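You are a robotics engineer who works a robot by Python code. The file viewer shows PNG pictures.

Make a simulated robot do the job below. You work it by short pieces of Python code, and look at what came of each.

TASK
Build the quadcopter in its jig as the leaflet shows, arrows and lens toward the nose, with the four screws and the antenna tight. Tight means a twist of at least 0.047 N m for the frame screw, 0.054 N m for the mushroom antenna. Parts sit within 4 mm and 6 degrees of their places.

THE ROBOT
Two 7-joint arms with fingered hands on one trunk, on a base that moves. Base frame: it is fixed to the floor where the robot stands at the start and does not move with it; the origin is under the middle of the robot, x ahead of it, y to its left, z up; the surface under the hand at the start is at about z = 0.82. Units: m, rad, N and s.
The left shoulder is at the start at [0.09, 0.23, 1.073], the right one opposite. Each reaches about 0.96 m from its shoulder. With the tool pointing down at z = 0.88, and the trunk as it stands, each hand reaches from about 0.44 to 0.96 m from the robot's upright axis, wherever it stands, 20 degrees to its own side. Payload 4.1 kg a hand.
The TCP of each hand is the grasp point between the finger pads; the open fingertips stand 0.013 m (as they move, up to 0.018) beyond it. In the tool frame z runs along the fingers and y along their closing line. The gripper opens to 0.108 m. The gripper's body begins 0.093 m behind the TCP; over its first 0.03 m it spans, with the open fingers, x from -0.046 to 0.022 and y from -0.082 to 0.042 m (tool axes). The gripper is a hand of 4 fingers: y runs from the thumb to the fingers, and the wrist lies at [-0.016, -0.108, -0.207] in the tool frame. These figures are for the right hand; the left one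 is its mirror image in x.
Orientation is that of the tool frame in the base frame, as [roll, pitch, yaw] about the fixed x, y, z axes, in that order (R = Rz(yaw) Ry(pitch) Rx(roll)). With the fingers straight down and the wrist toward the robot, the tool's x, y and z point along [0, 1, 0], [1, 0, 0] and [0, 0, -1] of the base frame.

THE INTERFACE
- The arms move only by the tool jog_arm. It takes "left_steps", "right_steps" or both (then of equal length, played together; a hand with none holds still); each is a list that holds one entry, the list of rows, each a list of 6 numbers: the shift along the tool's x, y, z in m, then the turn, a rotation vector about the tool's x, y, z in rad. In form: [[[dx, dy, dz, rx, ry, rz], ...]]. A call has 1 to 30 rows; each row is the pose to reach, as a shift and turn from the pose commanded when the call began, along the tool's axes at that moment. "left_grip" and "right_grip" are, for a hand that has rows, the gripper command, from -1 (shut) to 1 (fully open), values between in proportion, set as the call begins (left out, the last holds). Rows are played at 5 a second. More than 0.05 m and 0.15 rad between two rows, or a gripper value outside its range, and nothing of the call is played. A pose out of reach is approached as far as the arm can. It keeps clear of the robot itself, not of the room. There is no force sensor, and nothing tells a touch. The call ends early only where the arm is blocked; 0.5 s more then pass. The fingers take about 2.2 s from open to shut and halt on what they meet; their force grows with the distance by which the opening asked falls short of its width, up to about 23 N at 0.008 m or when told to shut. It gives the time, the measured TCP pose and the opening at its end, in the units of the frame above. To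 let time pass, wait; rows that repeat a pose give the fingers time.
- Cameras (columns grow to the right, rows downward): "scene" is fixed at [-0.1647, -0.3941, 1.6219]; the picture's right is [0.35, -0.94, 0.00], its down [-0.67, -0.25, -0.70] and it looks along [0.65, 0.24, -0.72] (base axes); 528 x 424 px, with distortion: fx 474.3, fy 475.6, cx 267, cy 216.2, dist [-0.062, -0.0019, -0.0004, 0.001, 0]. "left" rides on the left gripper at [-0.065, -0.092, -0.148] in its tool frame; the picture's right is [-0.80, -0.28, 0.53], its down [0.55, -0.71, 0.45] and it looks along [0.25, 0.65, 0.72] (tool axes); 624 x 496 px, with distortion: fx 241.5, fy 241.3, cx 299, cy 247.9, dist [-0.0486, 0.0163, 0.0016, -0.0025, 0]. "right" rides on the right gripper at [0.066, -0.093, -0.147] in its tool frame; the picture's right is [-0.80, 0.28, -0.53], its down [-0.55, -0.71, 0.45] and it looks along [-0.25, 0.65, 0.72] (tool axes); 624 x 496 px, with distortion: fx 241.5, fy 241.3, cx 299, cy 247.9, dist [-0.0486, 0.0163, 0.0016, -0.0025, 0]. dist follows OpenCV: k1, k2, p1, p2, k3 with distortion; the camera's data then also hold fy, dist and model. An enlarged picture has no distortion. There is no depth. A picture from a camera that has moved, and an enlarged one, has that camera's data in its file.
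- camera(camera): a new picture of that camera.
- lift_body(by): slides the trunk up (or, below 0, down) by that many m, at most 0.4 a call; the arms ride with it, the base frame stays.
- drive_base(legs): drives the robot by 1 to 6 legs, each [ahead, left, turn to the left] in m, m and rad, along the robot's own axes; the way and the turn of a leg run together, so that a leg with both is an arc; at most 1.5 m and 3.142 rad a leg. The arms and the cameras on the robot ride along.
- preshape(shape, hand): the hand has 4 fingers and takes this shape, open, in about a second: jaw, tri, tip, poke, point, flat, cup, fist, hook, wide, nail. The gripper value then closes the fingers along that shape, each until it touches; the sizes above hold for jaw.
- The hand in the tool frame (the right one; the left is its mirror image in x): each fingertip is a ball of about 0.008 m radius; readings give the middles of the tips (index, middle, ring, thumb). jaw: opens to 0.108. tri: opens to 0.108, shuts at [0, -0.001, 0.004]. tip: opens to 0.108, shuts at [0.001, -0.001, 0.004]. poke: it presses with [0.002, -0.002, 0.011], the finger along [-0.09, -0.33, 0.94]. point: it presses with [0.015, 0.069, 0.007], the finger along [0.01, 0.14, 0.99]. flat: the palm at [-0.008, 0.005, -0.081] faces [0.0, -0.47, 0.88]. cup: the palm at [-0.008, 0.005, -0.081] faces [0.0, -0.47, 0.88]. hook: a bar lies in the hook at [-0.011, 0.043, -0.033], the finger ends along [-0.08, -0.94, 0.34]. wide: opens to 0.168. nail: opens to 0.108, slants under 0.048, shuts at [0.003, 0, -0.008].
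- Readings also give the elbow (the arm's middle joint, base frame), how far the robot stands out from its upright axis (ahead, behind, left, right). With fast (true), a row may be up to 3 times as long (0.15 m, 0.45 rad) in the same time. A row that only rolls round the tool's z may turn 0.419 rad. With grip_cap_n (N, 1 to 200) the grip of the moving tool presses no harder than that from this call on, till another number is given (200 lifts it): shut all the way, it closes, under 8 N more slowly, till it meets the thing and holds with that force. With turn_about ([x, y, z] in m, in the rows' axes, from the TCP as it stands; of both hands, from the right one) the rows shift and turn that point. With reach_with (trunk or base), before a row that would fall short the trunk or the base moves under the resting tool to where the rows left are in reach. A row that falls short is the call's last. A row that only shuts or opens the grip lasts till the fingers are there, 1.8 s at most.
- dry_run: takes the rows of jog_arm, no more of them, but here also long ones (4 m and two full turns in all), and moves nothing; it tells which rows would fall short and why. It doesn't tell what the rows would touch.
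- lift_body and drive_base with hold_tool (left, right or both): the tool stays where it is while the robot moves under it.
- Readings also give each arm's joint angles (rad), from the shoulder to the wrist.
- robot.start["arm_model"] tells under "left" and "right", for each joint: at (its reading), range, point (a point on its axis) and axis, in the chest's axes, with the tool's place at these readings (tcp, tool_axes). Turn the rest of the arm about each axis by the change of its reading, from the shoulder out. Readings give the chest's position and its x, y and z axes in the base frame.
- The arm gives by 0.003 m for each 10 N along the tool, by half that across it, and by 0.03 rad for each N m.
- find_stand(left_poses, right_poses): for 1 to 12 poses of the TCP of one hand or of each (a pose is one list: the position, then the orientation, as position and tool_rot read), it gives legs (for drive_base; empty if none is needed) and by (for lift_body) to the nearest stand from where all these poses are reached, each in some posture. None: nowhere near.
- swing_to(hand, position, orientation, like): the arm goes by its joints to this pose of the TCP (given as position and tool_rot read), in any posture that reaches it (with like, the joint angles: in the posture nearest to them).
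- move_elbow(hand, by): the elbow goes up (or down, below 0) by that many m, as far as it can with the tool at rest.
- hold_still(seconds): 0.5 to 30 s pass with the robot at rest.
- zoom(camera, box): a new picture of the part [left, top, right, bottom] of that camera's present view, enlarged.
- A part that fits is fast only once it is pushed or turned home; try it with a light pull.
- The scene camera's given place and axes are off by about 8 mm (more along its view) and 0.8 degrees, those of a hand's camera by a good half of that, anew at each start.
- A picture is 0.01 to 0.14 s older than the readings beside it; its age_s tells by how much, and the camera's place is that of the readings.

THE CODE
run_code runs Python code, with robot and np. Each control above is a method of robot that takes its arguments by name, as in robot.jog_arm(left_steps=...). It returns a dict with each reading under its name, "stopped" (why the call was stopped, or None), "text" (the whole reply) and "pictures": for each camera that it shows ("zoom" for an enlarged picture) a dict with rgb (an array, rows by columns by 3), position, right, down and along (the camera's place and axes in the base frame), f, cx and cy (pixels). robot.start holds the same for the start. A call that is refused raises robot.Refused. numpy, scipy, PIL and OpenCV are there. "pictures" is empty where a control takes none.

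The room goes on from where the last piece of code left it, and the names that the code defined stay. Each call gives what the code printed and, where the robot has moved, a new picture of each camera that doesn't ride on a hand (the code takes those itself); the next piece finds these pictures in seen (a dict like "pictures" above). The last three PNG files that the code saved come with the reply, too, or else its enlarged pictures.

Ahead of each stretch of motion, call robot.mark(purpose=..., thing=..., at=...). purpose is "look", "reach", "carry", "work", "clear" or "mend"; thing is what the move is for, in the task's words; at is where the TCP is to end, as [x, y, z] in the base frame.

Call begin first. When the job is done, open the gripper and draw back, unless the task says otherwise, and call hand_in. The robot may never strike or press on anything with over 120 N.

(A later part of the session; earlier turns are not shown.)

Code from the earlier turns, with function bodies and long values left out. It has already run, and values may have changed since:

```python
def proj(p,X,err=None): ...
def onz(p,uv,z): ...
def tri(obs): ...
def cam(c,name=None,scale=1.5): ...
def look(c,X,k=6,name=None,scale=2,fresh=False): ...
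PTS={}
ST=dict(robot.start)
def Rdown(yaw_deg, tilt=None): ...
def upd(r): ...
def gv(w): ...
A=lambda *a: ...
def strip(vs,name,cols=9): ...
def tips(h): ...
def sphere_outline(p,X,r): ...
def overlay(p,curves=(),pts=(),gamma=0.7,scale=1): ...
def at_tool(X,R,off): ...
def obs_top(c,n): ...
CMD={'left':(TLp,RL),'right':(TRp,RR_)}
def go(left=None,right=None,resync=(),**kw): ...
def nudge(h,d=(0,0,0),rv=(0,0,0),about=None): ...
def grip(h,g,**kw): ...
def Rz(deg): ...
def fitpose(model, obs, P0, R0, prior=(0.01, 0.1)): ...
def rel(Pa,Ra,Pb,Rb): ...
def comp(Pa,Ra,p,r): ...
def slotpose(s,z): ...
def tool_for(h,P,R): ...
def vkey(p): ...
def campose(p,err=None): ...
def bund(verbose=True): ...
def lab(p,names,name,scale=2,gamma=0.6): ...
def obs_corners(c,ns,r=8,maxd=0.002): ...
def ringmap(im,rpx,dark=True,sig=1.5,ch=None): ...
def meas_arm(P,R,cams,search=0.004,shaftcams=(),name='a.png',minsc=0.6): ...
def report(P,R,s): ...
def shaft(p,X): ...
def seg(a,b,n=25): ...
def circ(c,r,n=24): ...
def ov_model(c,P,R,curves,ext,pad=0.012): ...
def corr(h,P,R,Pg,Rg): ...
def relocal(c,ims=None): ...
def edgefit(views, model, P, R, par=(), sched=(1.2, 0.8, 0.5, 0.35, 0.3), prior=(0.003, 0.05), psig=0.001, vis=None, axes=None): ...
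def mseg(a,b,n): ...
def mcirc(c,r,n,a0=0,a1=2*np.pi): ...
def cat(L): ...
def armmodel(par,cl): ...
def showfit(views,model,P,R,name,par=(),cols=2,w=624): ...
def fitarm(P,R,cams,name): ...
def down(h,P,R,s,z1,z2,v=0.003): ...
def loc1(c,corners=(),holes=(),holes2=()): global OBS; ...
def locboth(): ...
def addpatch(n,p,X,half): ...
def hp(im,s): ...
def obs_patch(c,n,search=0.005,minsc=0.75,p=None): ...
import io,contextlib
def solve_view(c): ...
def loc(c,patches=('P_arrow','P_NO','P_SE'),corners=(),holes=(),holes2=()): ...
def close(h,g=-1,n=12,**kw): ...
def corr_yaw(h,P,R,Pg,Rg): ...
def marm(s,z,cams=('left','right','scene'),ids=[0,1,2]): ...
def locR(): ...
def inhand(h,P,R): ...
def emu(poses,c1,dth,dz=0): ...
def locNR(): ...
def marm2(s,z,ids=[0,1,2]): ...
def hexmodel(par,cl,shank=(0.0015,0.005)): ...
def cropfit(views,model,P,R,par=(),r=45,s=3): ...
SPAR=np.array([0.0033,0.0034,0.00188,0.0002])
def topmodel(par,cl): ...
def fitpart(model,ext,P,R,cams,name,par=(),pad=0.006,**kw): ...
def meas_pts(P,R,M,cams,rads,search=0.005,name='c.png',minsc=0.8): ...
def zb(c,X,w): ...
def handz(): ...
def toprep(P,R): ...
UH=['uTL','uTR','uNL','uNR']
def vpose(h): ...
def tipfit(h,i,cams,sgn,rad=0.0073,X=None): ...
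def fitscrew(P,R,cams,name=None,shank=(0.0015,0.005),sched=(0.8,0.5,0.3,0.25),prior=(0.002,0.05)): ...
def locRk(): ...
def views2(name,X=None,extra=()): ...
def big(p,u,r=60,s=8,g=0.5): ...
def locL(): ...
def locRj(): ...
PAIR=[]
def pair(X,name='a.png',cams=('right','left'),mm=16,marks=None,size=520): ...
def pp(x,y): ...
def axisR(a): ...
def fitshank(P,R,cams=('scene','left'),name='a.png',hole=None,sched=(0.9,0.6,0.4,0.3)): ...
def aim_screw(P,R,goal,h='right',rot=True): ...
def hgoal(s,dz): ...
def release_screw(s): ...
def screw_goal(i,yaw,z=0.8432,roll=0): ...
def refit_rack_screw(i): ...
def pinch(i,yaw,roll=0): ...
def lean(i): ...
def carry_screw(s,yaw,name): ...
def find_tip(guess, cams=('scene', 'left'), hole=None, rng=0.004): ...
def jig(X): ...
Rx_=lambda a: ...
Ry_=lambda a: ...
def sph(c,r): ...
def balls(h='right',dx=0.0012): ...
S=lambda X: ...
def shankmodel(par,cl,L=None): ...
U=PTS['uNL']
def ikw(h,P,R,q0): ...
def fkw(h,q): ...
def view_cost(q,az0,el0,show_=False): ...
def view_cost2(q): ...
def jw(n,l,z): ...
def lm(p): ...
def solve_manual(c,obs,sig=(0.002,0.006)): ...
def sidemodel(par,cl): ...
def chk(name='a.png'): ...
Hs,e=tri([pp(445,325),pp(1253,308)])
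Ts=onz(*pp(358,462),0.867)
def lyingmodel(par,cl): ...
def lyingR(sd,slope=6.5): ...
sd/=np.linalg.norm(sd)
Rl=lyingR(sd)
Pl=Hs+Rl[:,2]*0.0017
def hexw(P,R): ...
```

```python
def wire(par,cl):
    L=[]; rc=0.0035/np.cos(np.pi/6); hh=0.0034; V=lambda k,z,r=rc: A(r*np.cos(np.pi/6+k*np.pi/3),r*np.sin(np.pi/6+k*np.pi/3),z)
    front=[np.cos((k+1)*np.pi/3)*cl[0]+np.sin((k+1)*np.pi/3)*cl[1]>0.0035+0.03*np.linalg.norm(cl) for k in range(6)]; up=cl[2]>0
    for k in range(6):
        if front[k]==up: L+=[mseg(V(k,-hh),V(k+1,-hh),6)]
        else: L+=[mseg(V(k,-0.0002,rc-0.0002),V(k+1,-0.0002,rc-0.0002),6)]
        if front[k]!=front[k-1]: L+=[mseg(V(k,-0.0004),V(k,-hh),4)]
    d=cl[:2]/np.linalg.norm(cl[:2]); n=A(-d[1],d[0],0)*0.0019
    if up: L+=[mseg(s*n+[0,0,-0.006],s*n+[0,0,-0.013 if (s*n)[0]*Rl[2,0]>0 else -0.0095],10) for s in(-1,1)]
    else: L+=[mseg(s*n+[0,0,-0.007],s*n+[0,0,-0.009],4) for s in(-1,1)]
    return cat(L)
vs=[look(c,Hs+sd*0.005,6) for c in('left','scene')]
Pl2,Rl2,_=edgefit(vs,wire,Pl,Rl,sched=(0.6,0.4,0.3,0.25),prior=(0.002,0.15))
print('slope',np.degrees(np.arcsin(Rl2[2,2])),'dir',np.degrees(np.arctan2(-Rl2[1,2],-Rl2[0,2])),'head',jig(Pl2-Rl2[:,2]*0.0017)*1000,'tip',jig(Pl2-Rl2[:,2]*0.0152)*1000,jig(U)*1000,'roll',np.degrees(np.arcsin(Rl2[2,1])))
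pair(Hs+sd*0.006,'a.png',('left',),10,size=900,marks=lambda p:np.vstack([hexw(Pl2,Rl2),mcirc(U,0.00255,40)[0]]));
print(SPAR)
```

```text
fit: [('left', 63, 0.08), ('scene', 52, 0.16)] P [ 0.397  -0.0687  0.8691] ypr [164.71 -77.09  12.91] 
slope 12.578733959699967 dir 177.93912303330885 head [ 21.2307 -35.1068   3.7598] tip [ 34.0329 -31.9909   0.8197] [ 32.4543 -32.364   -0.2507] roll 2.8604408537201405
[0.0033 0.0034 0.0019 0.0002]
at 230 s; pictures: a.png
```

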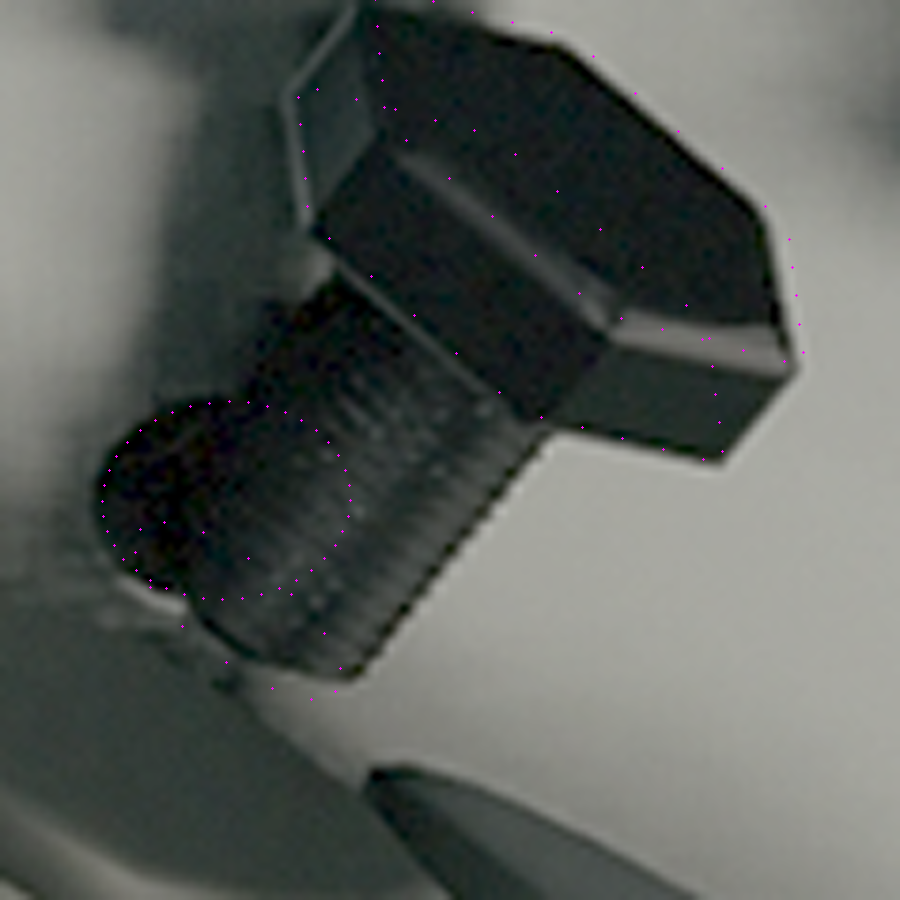

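```python
Hs=Pl2-Rl2[:,2]*0.0017; ud=Hs-U; ud[2]=0; ud/=np.linalg.norm(ud); un=np.cross(A(0,0,1),ud); print(ud)
UZ=lambda u,z,s=0: U+ud*u*0.001+un*s*0.001+A(0,0,z*0.001)
S=lambda X: np.round(A((X-U)@ud,(X-U)@un,X[2]-U[2])*1000,2)
BALL=A(0.0033,-0.0001,0.0037); RPK=Rdown(88)@Rx_(-20)
Tk=at_tool(UZ(23,13)-A(0,0,0.0025),RPK,BALL)
P,R=CMD['right']
W=[(P+A(-0.001,0,0.02),R,0.01),(Tk+A(-0.002,0,0.036),RPK,0.02,0.14)]
go(right=W,test=True)
robot.mark(purpose='mend',thing='fallen frame screw',at=Tk.tolist())
r=go(right=W,grip_cap_n=200)
r=upd(robot.preshape(shape='poke',hand='right')); print(ST['right_fingertips'])
r=go(right=[(Tk,RPK,0.012)])
cam('scene'); loc('left',patches=(),holes=[UH]); locRj()
Pv,Rv=vpose('right'); B=Pv+Rv@BALL+A(0,0,0.0025); print(S(B))
pair(UZ(12,7),'a.png',('scene','left','right'),22,size=620,marks=sph(B,0.0072));
```

```text
[ 0.9994 -0.035   0.    ]
15 rows: ['every row is in reach']
 err mm [ 2.686  -0.4078 -2.0328] mrad [-2.5 -0.9  3.3] | right t 234.2 [ 0.4107 -0.0707  0.9127] yaw 88.21 z [ 0.0117  0.3395 -0.9405] w 0.0002 q [ 0.98  0.43 -0.81  1.69  1.71 -1.14 -0.74] el [0.1346, -0.4296, 1.0123]
[[0.0023, 0.0037, 0.0045], [-0.0097, -0.0044, -0.046], [-0.0273, -0.0081, -0.0532], [0.0051, -0.0022, -0.0394]]
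 err mm [ 1.586   1.5922 -0.3328] mrad [-2.5 -0.9  3.3] | right t 237.3 [ 0.4116 -0.0687  0.8784] yaw 88.21 z [ 0.0117  0.3395 -0.9405] w 0.0002 q [ 0.94  0.4  -0.83  1.64  1.69 -1.13 -0.8 ] el [0.1282, -0.4213, 0.9912]
('loc left 1 pts, med px 0.06 bad []', array([ 0.2,  0.2, -0.4, -0.8,  1.4,  0.2]))
P_NO [-0.5  0.1] 0.97 P_SE [-0.5 -0.1] 0.96 P_red [-0.3  0.5] 0.94 ('loc right 4 pts, med px 0.24 bad []', array([ 0.2,  0.9,  1. ,  0. , -0.9,  5. ]))
[25.11  2.02 11.51]
at 237 s; pictures: scene, a.png
```

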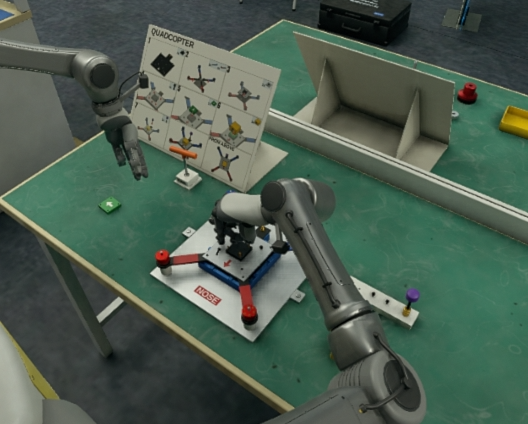

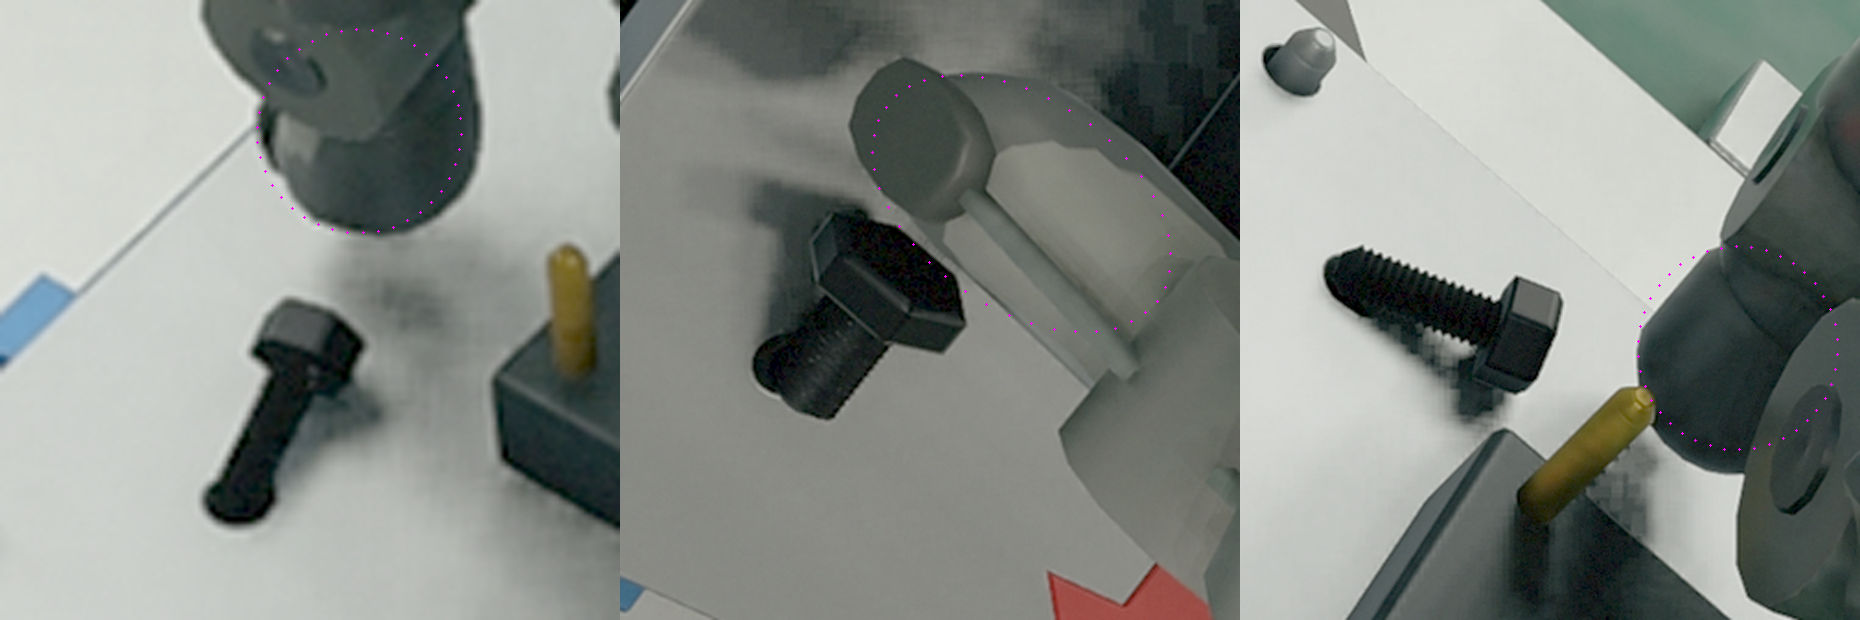

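```python
def ballmodel(par,cl,r=0.0072):
    d=cl/np.linalg.norm(cl); a=np.cross(d,A(0,0,1)); a/=np.linalg.norm(a); b=np.cross(d,a); b*=np.sign(-b[2]); t=np.linspace(-0.1,np.pi+0.1,40)
    M=np.cos(t)[:,None]*a+np.sin(t)[:,None]*b; T=-np.sin(t)[:,None]*a+np.cos(t)[:,None]*b; ok=M@un<0.6
    if abs(d@un)>0.4: ok&=M@ud<0.3
    return M[ok]*r,T[ok]
def fitball(B):
    vs=[look(c,B,6) for c in('scene','right')]; B,_,_=edgefit(vs,ballmodel,B,np.eye(3),sched=(1.2,0.7,0.4),prior=(0.002,1e-5)); print('ball u,s,z',S(B)); return B
B=fitball(B-un*0.0013)
Pv,Rv=vpose('right'); print(Rv.T@(B-A(0,0,0.0025)-Pv)*1000)
pair(UZ(12,7),'a.png',('scene','left','right'),22,size=620,marks=lambda p:np.vstack([sph(B,0.0072)(p),hexw(Pl2,Rl2)]));
```

```text
fit: [('scene', 33, 0.13), ('right', 27, 0.07)] P [ 0.4099 -0.0678  0.8749] ypr [ 0.  0. -0.] 
ball u,s,z [26.07  1.36 10.23]
[ 2.332  -1.1643  4.6761]
at 237 s; pictures: a.png
```

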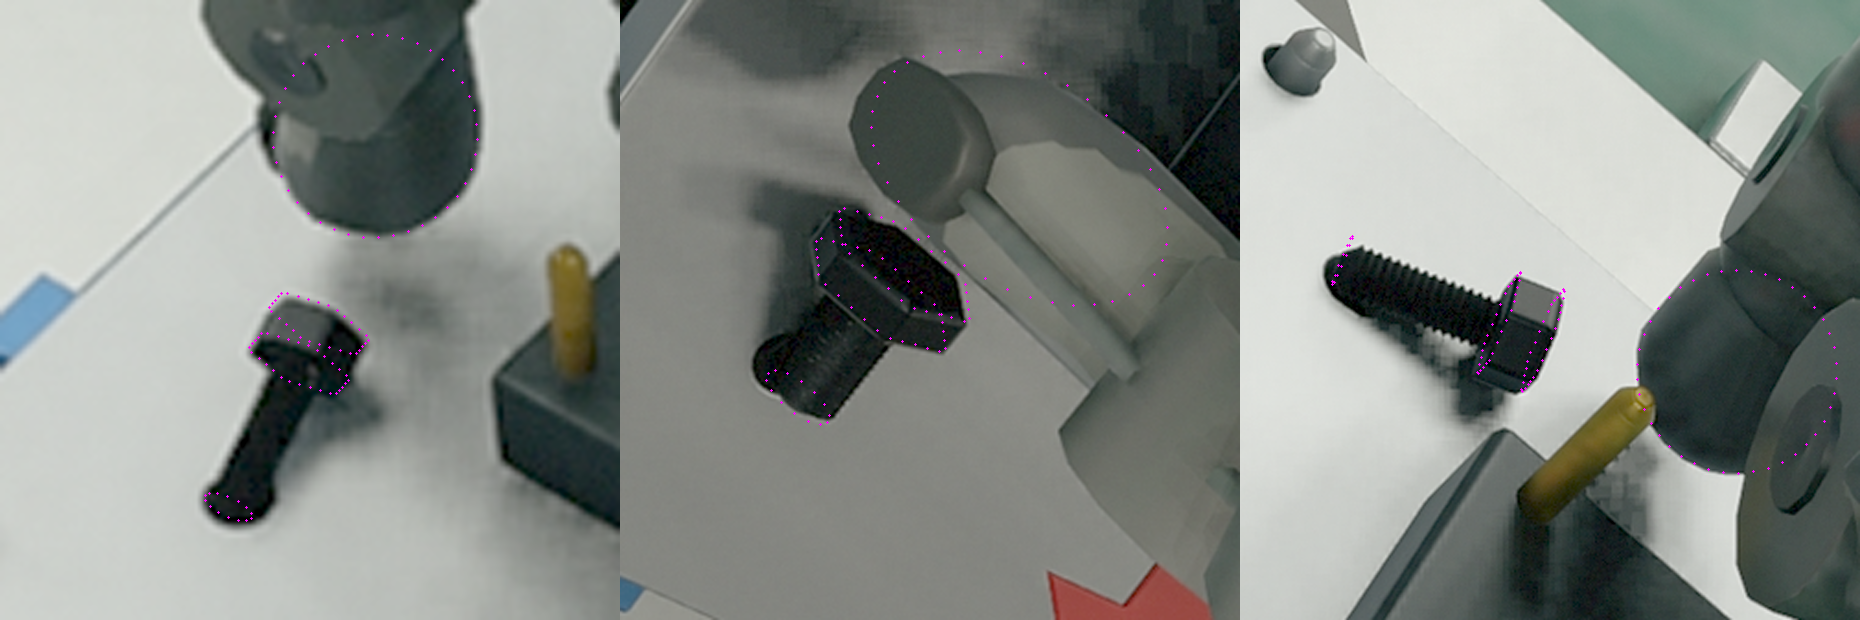

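```python
def look3(name='a.png',X=None):
    cam('scene')
    with contextlib.redirect_stdout(io.StringIO()):
        loc('left',patches=(),holes=[UH]); locRj()
    Pv,Rv=vpose('right'); B=Pv+Rv@A(0.003,-0.001,0.0039)+A(0,0,0.0025); print('ball by hand pose',S(B),ST['right_fingertips'][0])
    pair(UZ(10,7) if X is None else X,name,('scene','left','right'),18,size=620,marks=lambda p:np.vstack([sph(B,0.0072)(p),hexw(Pl2,Rl2)])); return B
d=UZ(20.3,8.4,-0.5)-UZ(25.3,11.3,1.0); P,R=CMD['right']
r=go(right=[(P+d+ud*0.003,R,0.002),(P+d,R,0.0015)]); B=look3()
```

```text
err mm [ 2.2354 -0.0838 -1.7328] mrad [-2.5 -0.9  3.3] | right t 238.6 [ 0.4072 -0.0717  0.8741] yaw 88.21 z [ 0.0117  0.3395 -0.9405] w 0.0002 q [ 0.93  0.41 -0.84  1.66  1.68 -1.13 -0.8 ] el [0.1283, -0.4277, 0.9926]
ball by hand pose [20.73 -0.73  7.62] [0.0024, 0.0008, 0.0026]
at 239 s; pictures: scene, a.png
```

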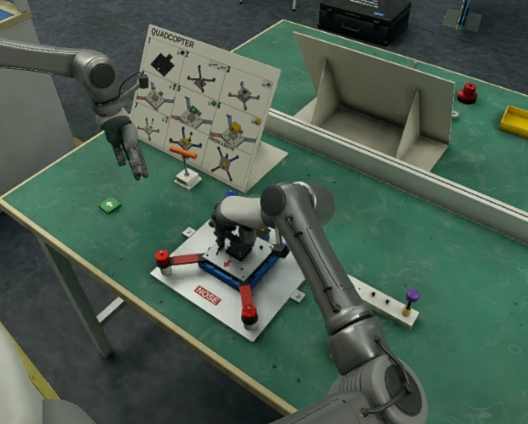

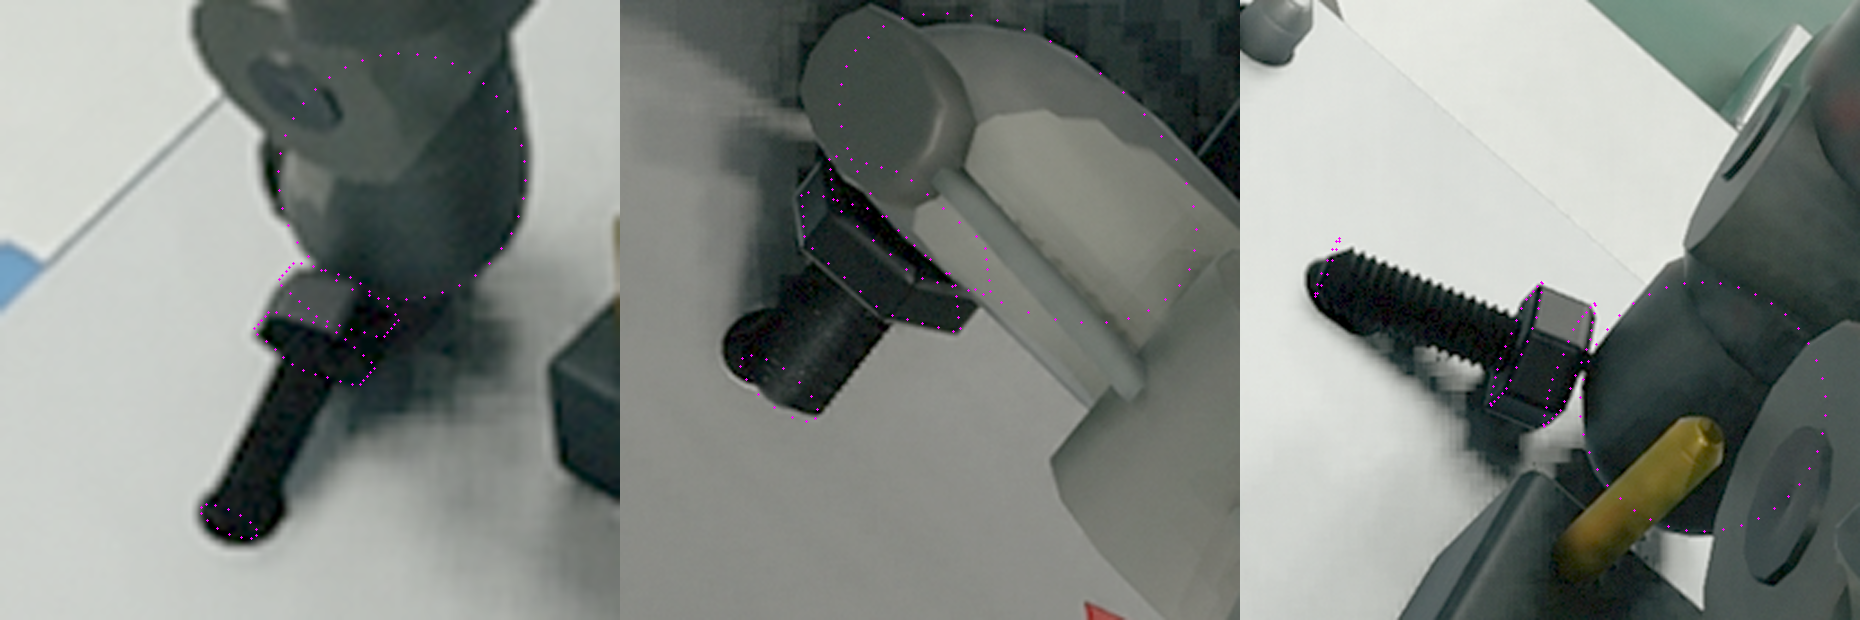

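```python
r=go(right=[(*nudge('right',-ud*0.002+A(0,0,0.0008)),0.001)]); B=look3()
```

```text
err mm [ 0.9342 -0.1539 -2.3328] mrad [-2.5 -0.9  3.3] | right t 240.1 [ 0.4039 -0.0717  0.8743] yaw 88.21 z [ 0.0117  0.3395 -0.9405] w 0.0002 q [ 0.93  0.42 -0.84  1.67  1.68 -1.13 -0.79] el [0.1264, -0.4308, 0.9925]
ball by hand pose [18.14 -2.4   7.55] [0.0024, 0.0008, 0.0026]
at 240 s; pictures: scene, a.png
```

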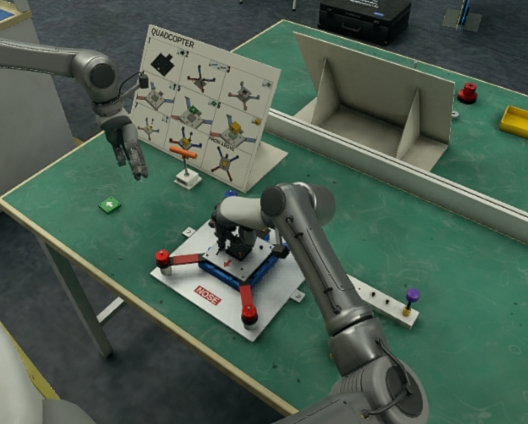

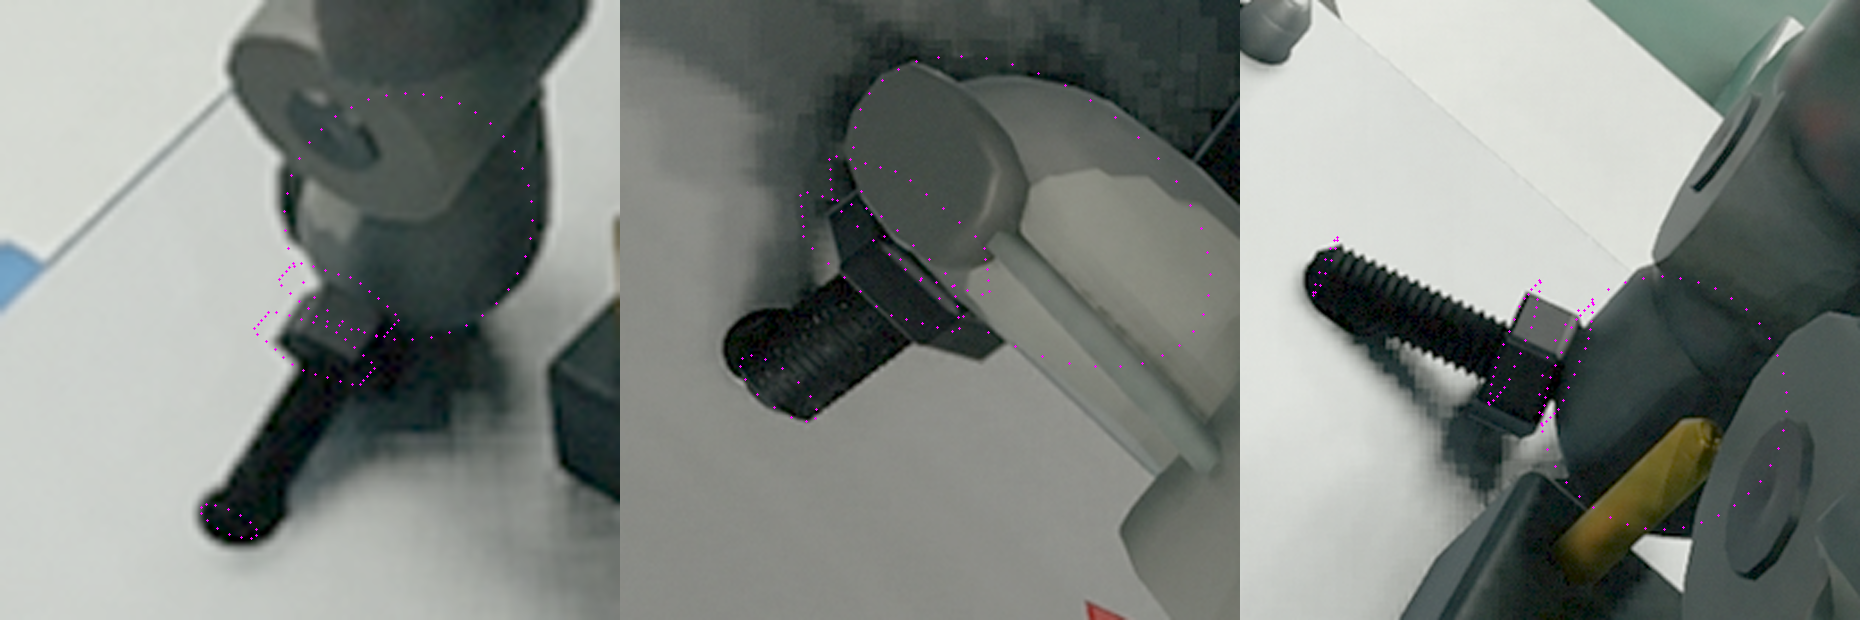

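```python
ud=Rz(-6)@ud; un=np.cross(A(0,0,1),ud)
r=go(right=[(*nudge('right',-ud*0.0011+A(0,0,0.0035)),0.0012)]); B=look3()
```

```text
err mm [ 0.7235  0.3929 -2.1328] mrad [-2.5 -0.9  3.3] | right t 241.7 [ 0.4026 -0.071   0.878 ] yaw 88.21 z [ 0.0117  0.3395 -0.9405] w 0.0002 q [ 0.93  0.42 -0.83  1.68  1.68 -1.13 -0.78] el [0.1239, -0.4309, 0.9925]
ball by hand pose [17.4   0.94 10.82] [0.0028, -0.0006, 0.0025]
at 242 s; pictures: scene, a.png
```

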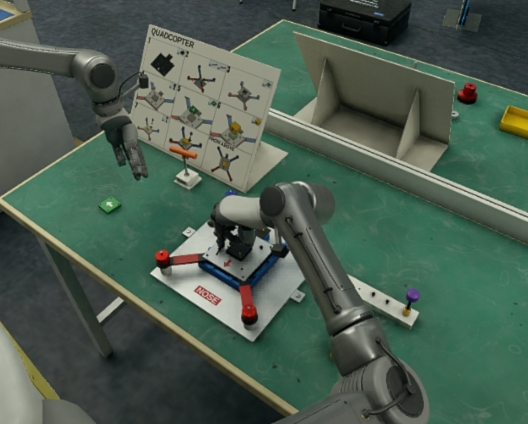

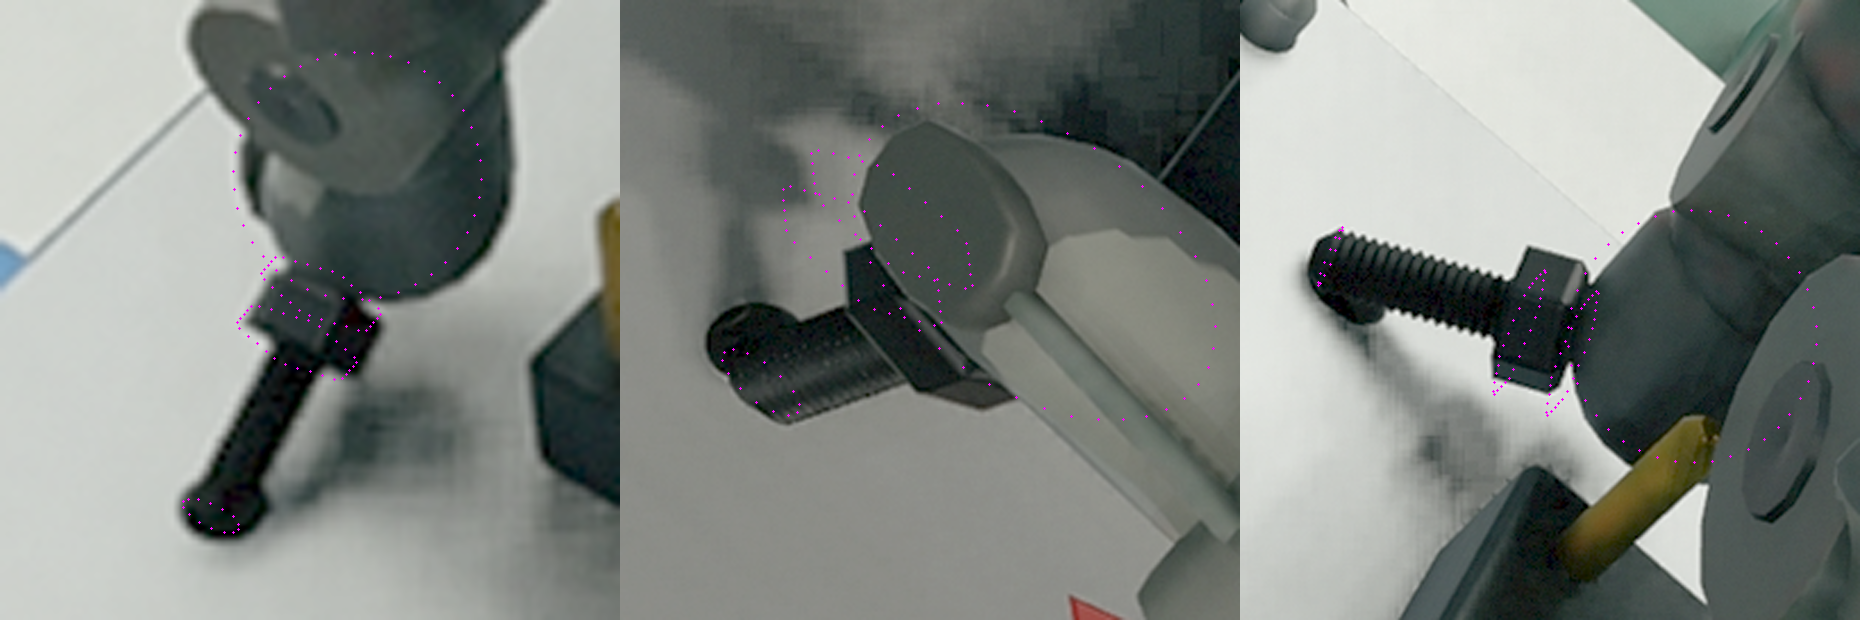

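```python
Ha,e=tri([pp(318,318),pp(1540,318)]); Ta=UZ(-2,0.8)
ax=(Ha-Ta)/np.linalg.norm(Ha-Ta); print(S(Ha),e)
def strutmodel(par,cl):
    d=cl[:2]/np.linalg.norm(cl[:2]); n=A(-d[1],d[0],0)*0.00188; a0=np.arctan2(d[1],d[0])
    L=[mseg(s*n+[0,0,0.004],s*n+[0,0,0.0095],12) for s in(-1,1)]
    return cat(L)
vs=[look(c,UZ(4,3),6) for c in('scene','left','right')]
P2,R2,_=edgefit(vs,strutmodel,Ta,axisR(ax),sched=(0.7,0.4,0.3,0.25),prior=(0.001,0.1))
print('tip',S(P2),'theta',np.degrees(np.arcsin(R2[2,2])),'az',np.degrees(np.arctan2(R2[:,2]@un,R2[:,2]@ud)))
mk=lambda p:np.vstack([P2+strutmodel((),R2.T@(campose(p)[0]-P2))[0]@R2.T,P2+mcirc([0,0,0],0.0015,16)[0]@R2.T,P2+mcirc([0,0,0.012],0.0036,24)[0]@R2.T,mcirc(U,0.00255,30)[0]])
pair(UZ(4,3),'a.png',('scene','left','right'),10,size=640,marks=mk);
```

```text
[ 9.72 -0.8   6.84] [9.038307331371112e-05, 9.03830733138243e-05]
 fit: [('scene', 24, 0.13), ('left', 24, 0.15), ('right', 24, 0.02)] P [ 0.3817 -0.0682  0.8654] ypr [-22.02  62.21  -9.51] 
tip [-2.03 -0.29  0.73] theta 27.37683904614469 az -3.2932539152993043
at 242 s; pictures: a.png
```

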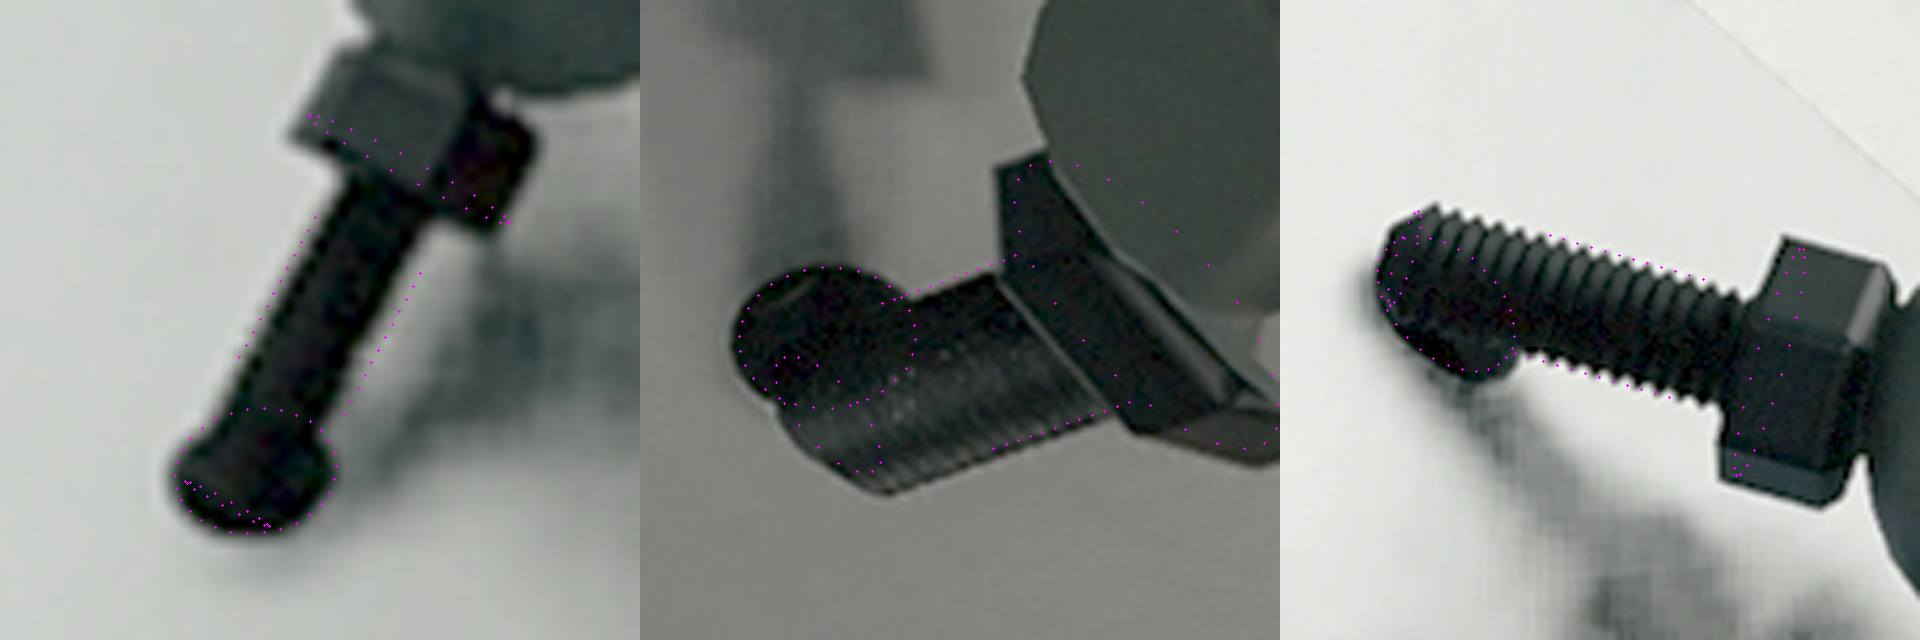

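```python
r=go(right=[(*nudge('right',-ud*0.0021+A(0,0,0.0030)),0.0012)])
def strut(Ta,th,az=-3,name='a.png'):
    cam('scene')
    with contextlib.redirect_stdout(io.StringIO()):
        loc('left',patches=(),holes=[UH]); locRj()
    Pv,Rv=vpose('right'); B=Pv+Rv@A(0.003,-0.002,0.0039)+A(0,0,0.0025); print('ball by hand pose',S(B),ST['right_fingertips'][0])
    ax=(Rz(az)@ud)*np.cos(np.radians(th))+A(0,0,np.sin(np.radians(th)))
    vs=[look(c,UZ(4,3),6) for c in('scene','left','right')]
    P2,R2,_=edgefit(vs,strutmodel,Ta,axisR(ax),sched=(1.2,0.7,0.4,0.3,0.25),prior=(0.001,0.1))
    print('tip',S(P2),'theta',np.degrees(np.arcsin(R2[2,2])),'az',np.degrees(np.arctan2(R2[:,2]@un,R2[:,2]@ud)))
    mk=lambda p:np.vstack([P2+strutmodel((),R2.T@(campose(p)[0]-P2))[0]@R2.T,P2+mcirc([0,0,0],0.0015,16)[0]@R2.T,P2+mcirc([0,0,0.012],0.0036,24)[0]@R2.T,mcirc(U,0.00255,30)[0]])
    pair(UZ(4,5),name,('scene','left','right'),12,size=640,marks=mk); return P2,R2
P2,R2=strut(UZ(-2.3,0.3),41)
```

```text
err mm [ 2.603  -0.0997 -0.5328] mrad [-2.5 -0.9  3.3] | right t 243.2 [ 0.4024 -0.0712  0.8826] yaw 88.21 z [ 0.0117  0.3395 -0.9405] w 0.0002 q [ 0.93  0.42 -0.83  1.69  1.68 -1.13 -0.77] el [0.121, -0.4336, 0.9947]
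ball by hand pose [18.06 -0.38 15.41] [0.003, -0.0022, 0.0021]
 fit: [('scene', 24, 0.02), ('left', 6, 0.24), ('right', 3, 0.23)] P [ 0.3855 -0.068   0.8648] ypr [22.76  9.96 29.14] 
tip [1.64 0.43 0.08] theta 59.34814049681311 az -41.99201021064639
at 243 s; pictures: scene, a.png
```

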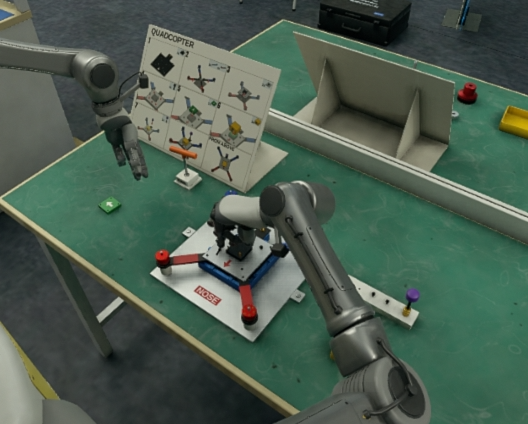

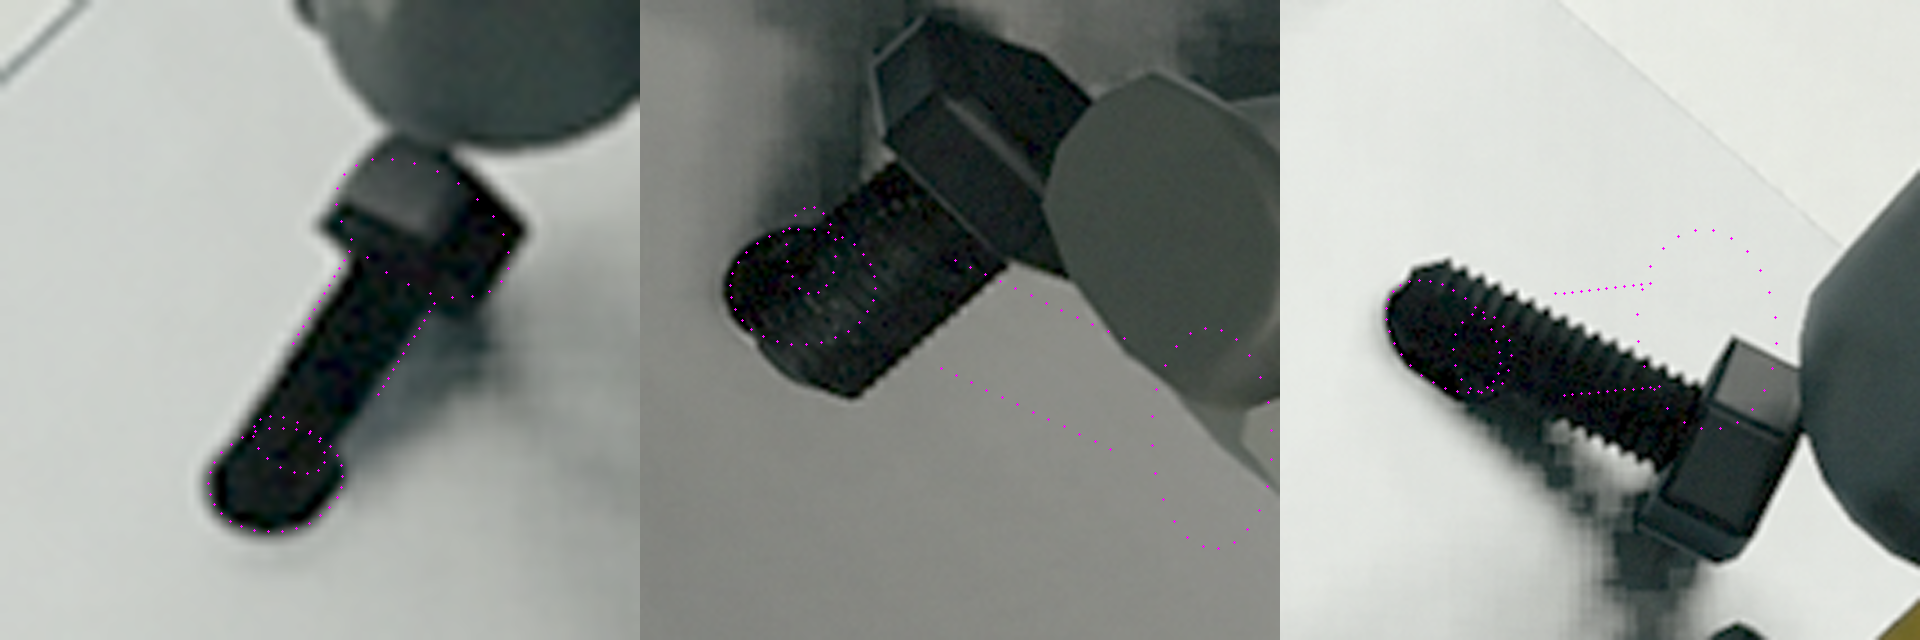

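```python
P2,R2=strut(UZ(-2.1,1.0),12.6,-3)
a=R2[:,2].copy(); a[2]=0; ud=a/np.linalg.norm(a); un=np.cross(A(0,0,1),ud); YS=np.degrees(np.arctan2(ud[1],ud[0])); print(YS)
RS=Rdown(YS); Ts_=at_tool(UZ(5.4,8.6)-A(0,0,0.0025),RS,(0.001,-0.001,0.004))
P,R=CMD['right']; W=[(P+ud*0.003+A(0,0,0.014),R,0.008),(Ts_+A(0,0,0.036),RS,0.02,0.14)]
go(right=W+[(Ts_,RS,0.01),(Ts_,RS@Rx_(-22),0.01)],test=True);
```

```text
ball by hand pose [18.06 -0.38 15.41] [0.003, -0.0022, 0.0021]
 fit: [('scene', 24, 0.17), ('left', 24, 0.07), ('right', 20, 0.12)] P [ 0.3818 -0.0684  0.8651] ypr [31.46 69.65 36.07] 
tip [-1.95 -0.46  0.41] theta 16.3287278917445 az 1.6180138137508144
-6.389503522866009
23 rows: ['every row is in reach']
at 243 s; pictures: scene, a.png
```

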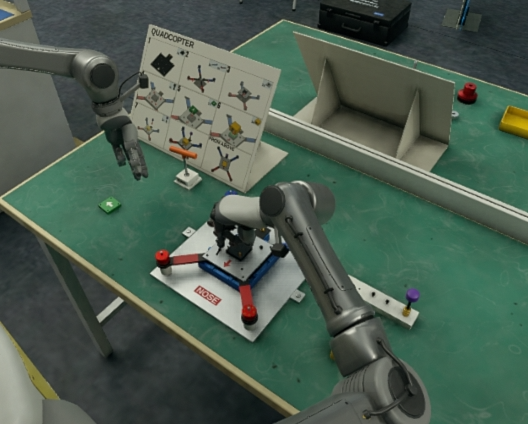

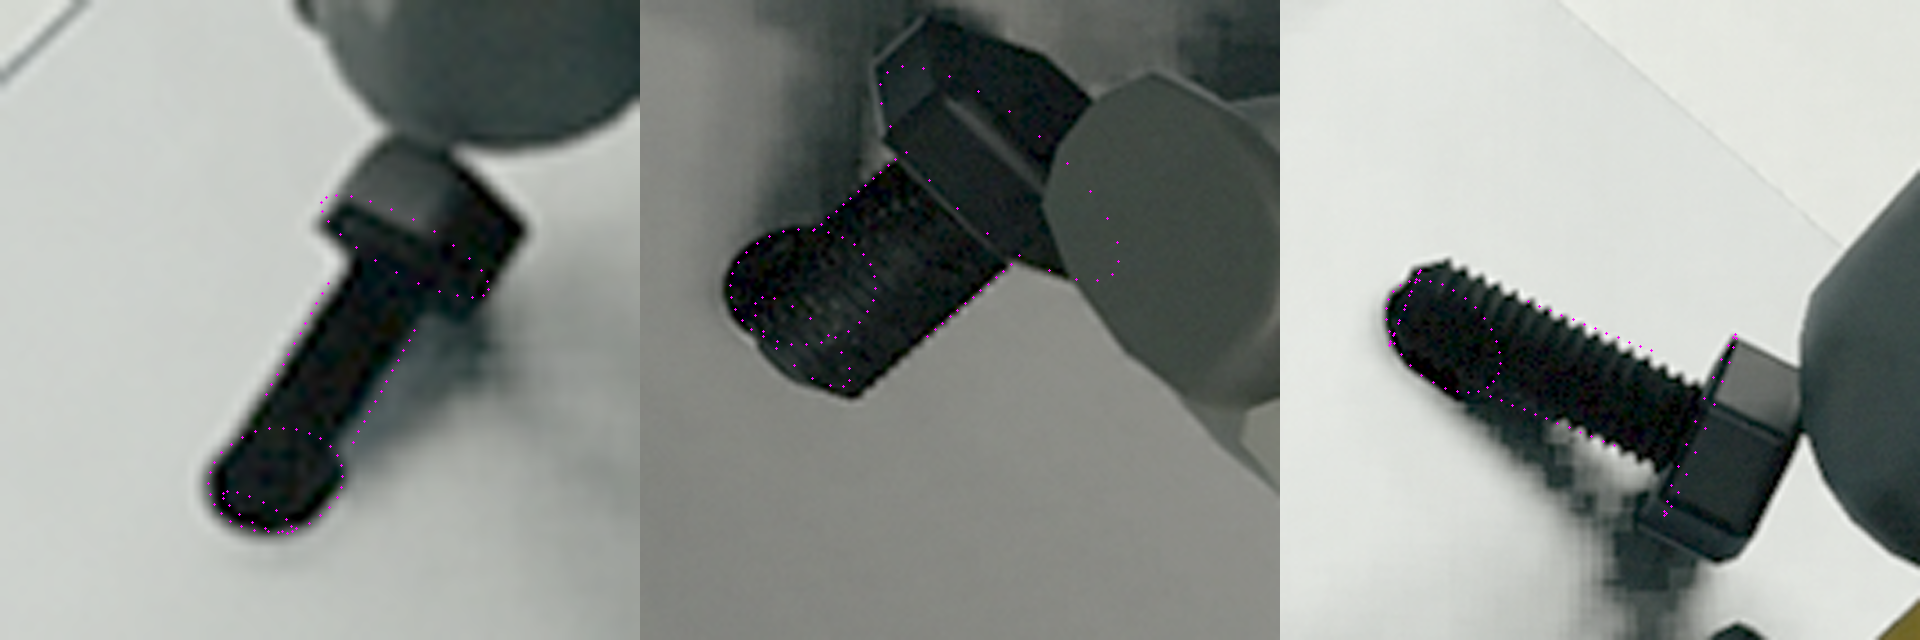

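```python
robot.mark(purpose='mend',thing='fallen frame screw',at=Ts_.tolist())
r=go(right=W)
r=upd(robot.preshape(shape='tip',hand='right'))
r=go(right=[(Ts_+A(0,0,0.032),RS,0.0008),(Ts_+A(0,0,0.006),RS,0.006)],rg=gv(0.020)); print(ST['right_fingertips'])
def look2(name='a.png',X=None,mm=22,off=A(0.001,0,-0.0025)):
    cam('scene')
    with contextlib.redirect_stdout(io.StringIO()):
        loc('left',patches=(),holes=[UH]); loc('right',patches=('P_red',),holes=[UH])
    Pv,Rv=vpose('right'); t=np.array(ST['right_fingertips'])[[0,3]]+off; Bs=Pv+t@Rv.T; print('index',S(Bs[0]),'thumb',S(Bs[1]),ST['right_fingertips'],ST['right_width'])
    pair(UZ(5,7) if X is None else X,name,('scene','left','right'),mm,size=620,marks=lambda p:np.vstack([sph(Bs[0],0.0072)(p),sph(Bs[1],0.008)(p),mcirc(U,0.00255,30)[0]])); return Bs
Bs=look2(mm=26)
```

```text
err mm [ 1.88    0.5066 -1.2218] mrad [ 0.1  0.6 -1.3] | right t 246.7 [ 0.3919 -0.0694  0.9096] yaw -6.46 z [-0.0006  0.0001 -1.    ] w 0.0002 q [ 0.95  0.21 -1.09  2.01  0.37 -1.84  1.28] el [0.1476, -0.3516, 0.9679]
 err mm [ 1.58    0.9066 -0.8218] mrad [0.4 3.6 1.7] | right t 252.1 [ 0.3916 -0.069   0.88  ] yaw -6.29 z [-0.0036  0.0004 -1.    ] w 0.0179 q [ 0.95  0.25 -1.17  1.99  0.37 -1.76  1.34] el [0.1465, -0.3625, 0.9728]
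[[0.0005, 0.0171, 0.0042], [-0.0091, -0.0039, -0.0517], [-0.0273, -0.0082, -0.0598], [-0.0014, -0.0198, 0.003]]
index [25.25  2.17 13.29] thumb [-11.64   0.18  14.62] [[0.0005, 0.0171, 0.0042], [-0.0091, -0.0039, -0.0517], [-0.0273, -0.0082, -0.0598], [-0.0014, -0.0198, 0.003]] 0.0179
at 252 s; pictures: scene, a.png
```

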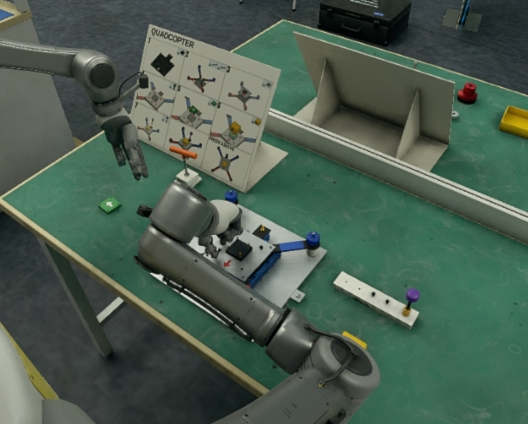

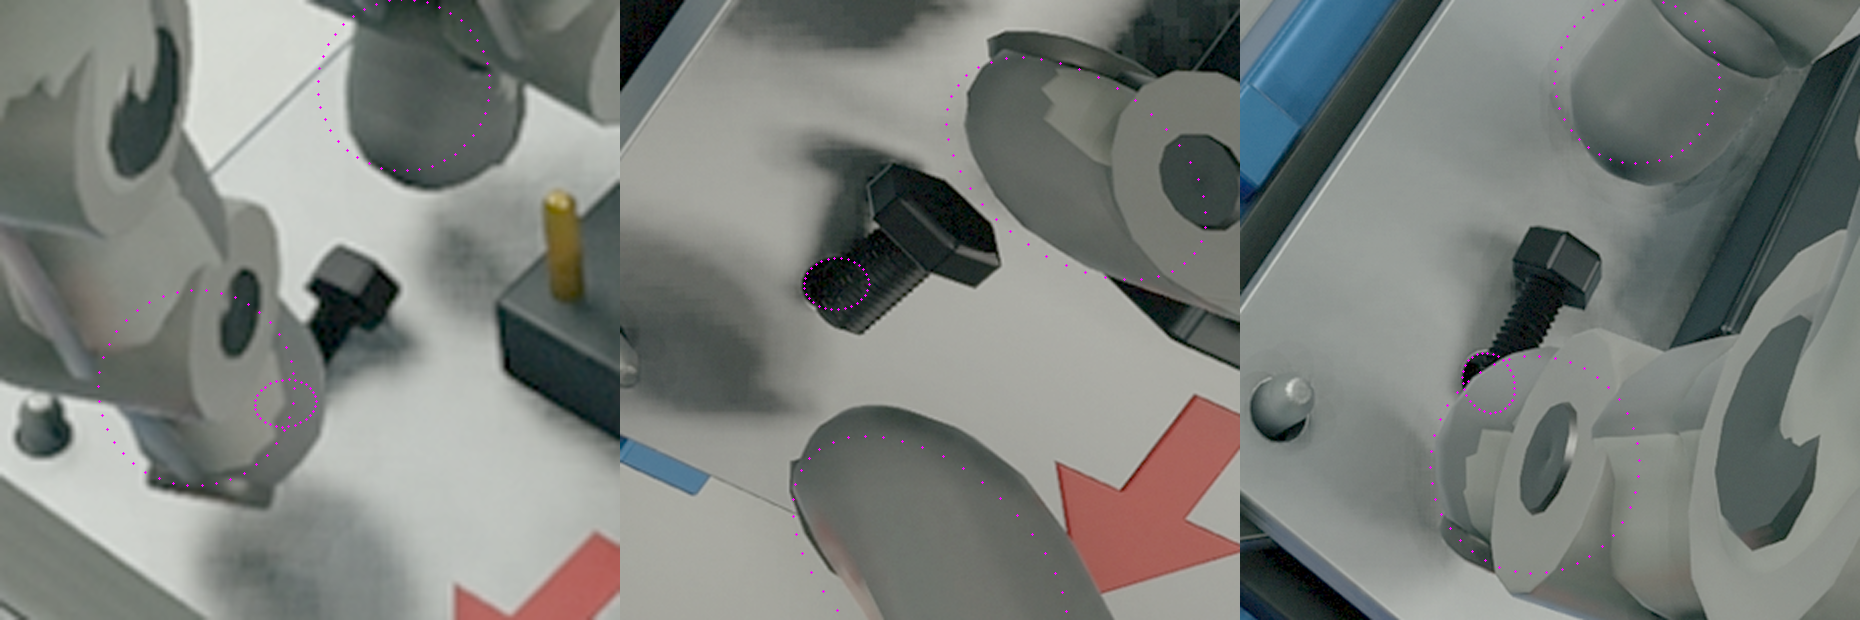

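```python
def px(i,X):
    p,u,rr,s,size=PAIR[i]; return (proj(p,X)-u+rr+.5)*s-.5+[i*size,0]
def shifted(B,offs): 
    X,e=tri([pp(*(px(i,B)+o)) for i,o in offs]); print(S(X),np.round(np.array(e)*1000,2)); return X
Bi=shifted(Bs[0],[(0,(31,17)),(1,(17,0)),(2,(18,22))]); Bt=shifted(Bs[1],[(0,(34,3)),(1,(6,-28)),(2,(8,-4))])
Pv,Rv=vpose('right'); print(Rv.T@(Bi-Pv)*1000,Rv.T@(Bt-Pv)*1000)
pair(UZ(5,7),'a.png',('scene','left','right'),26,size=620,marks=lambda p:np.vstack([sph(Bi,0.0072)(p),sph(Bt,0.008)(p)]));
```

```text
[25.16 -0.53 12.27] [0.32 0.33 0.09]
[-10.    -1.34  12.95] [0.53 0.36 0.23]
[-1.1975 17.0002  2.7232] [ -1.9244 -18.1643   2.16  ]
at 252 s; pictures: a.png
```

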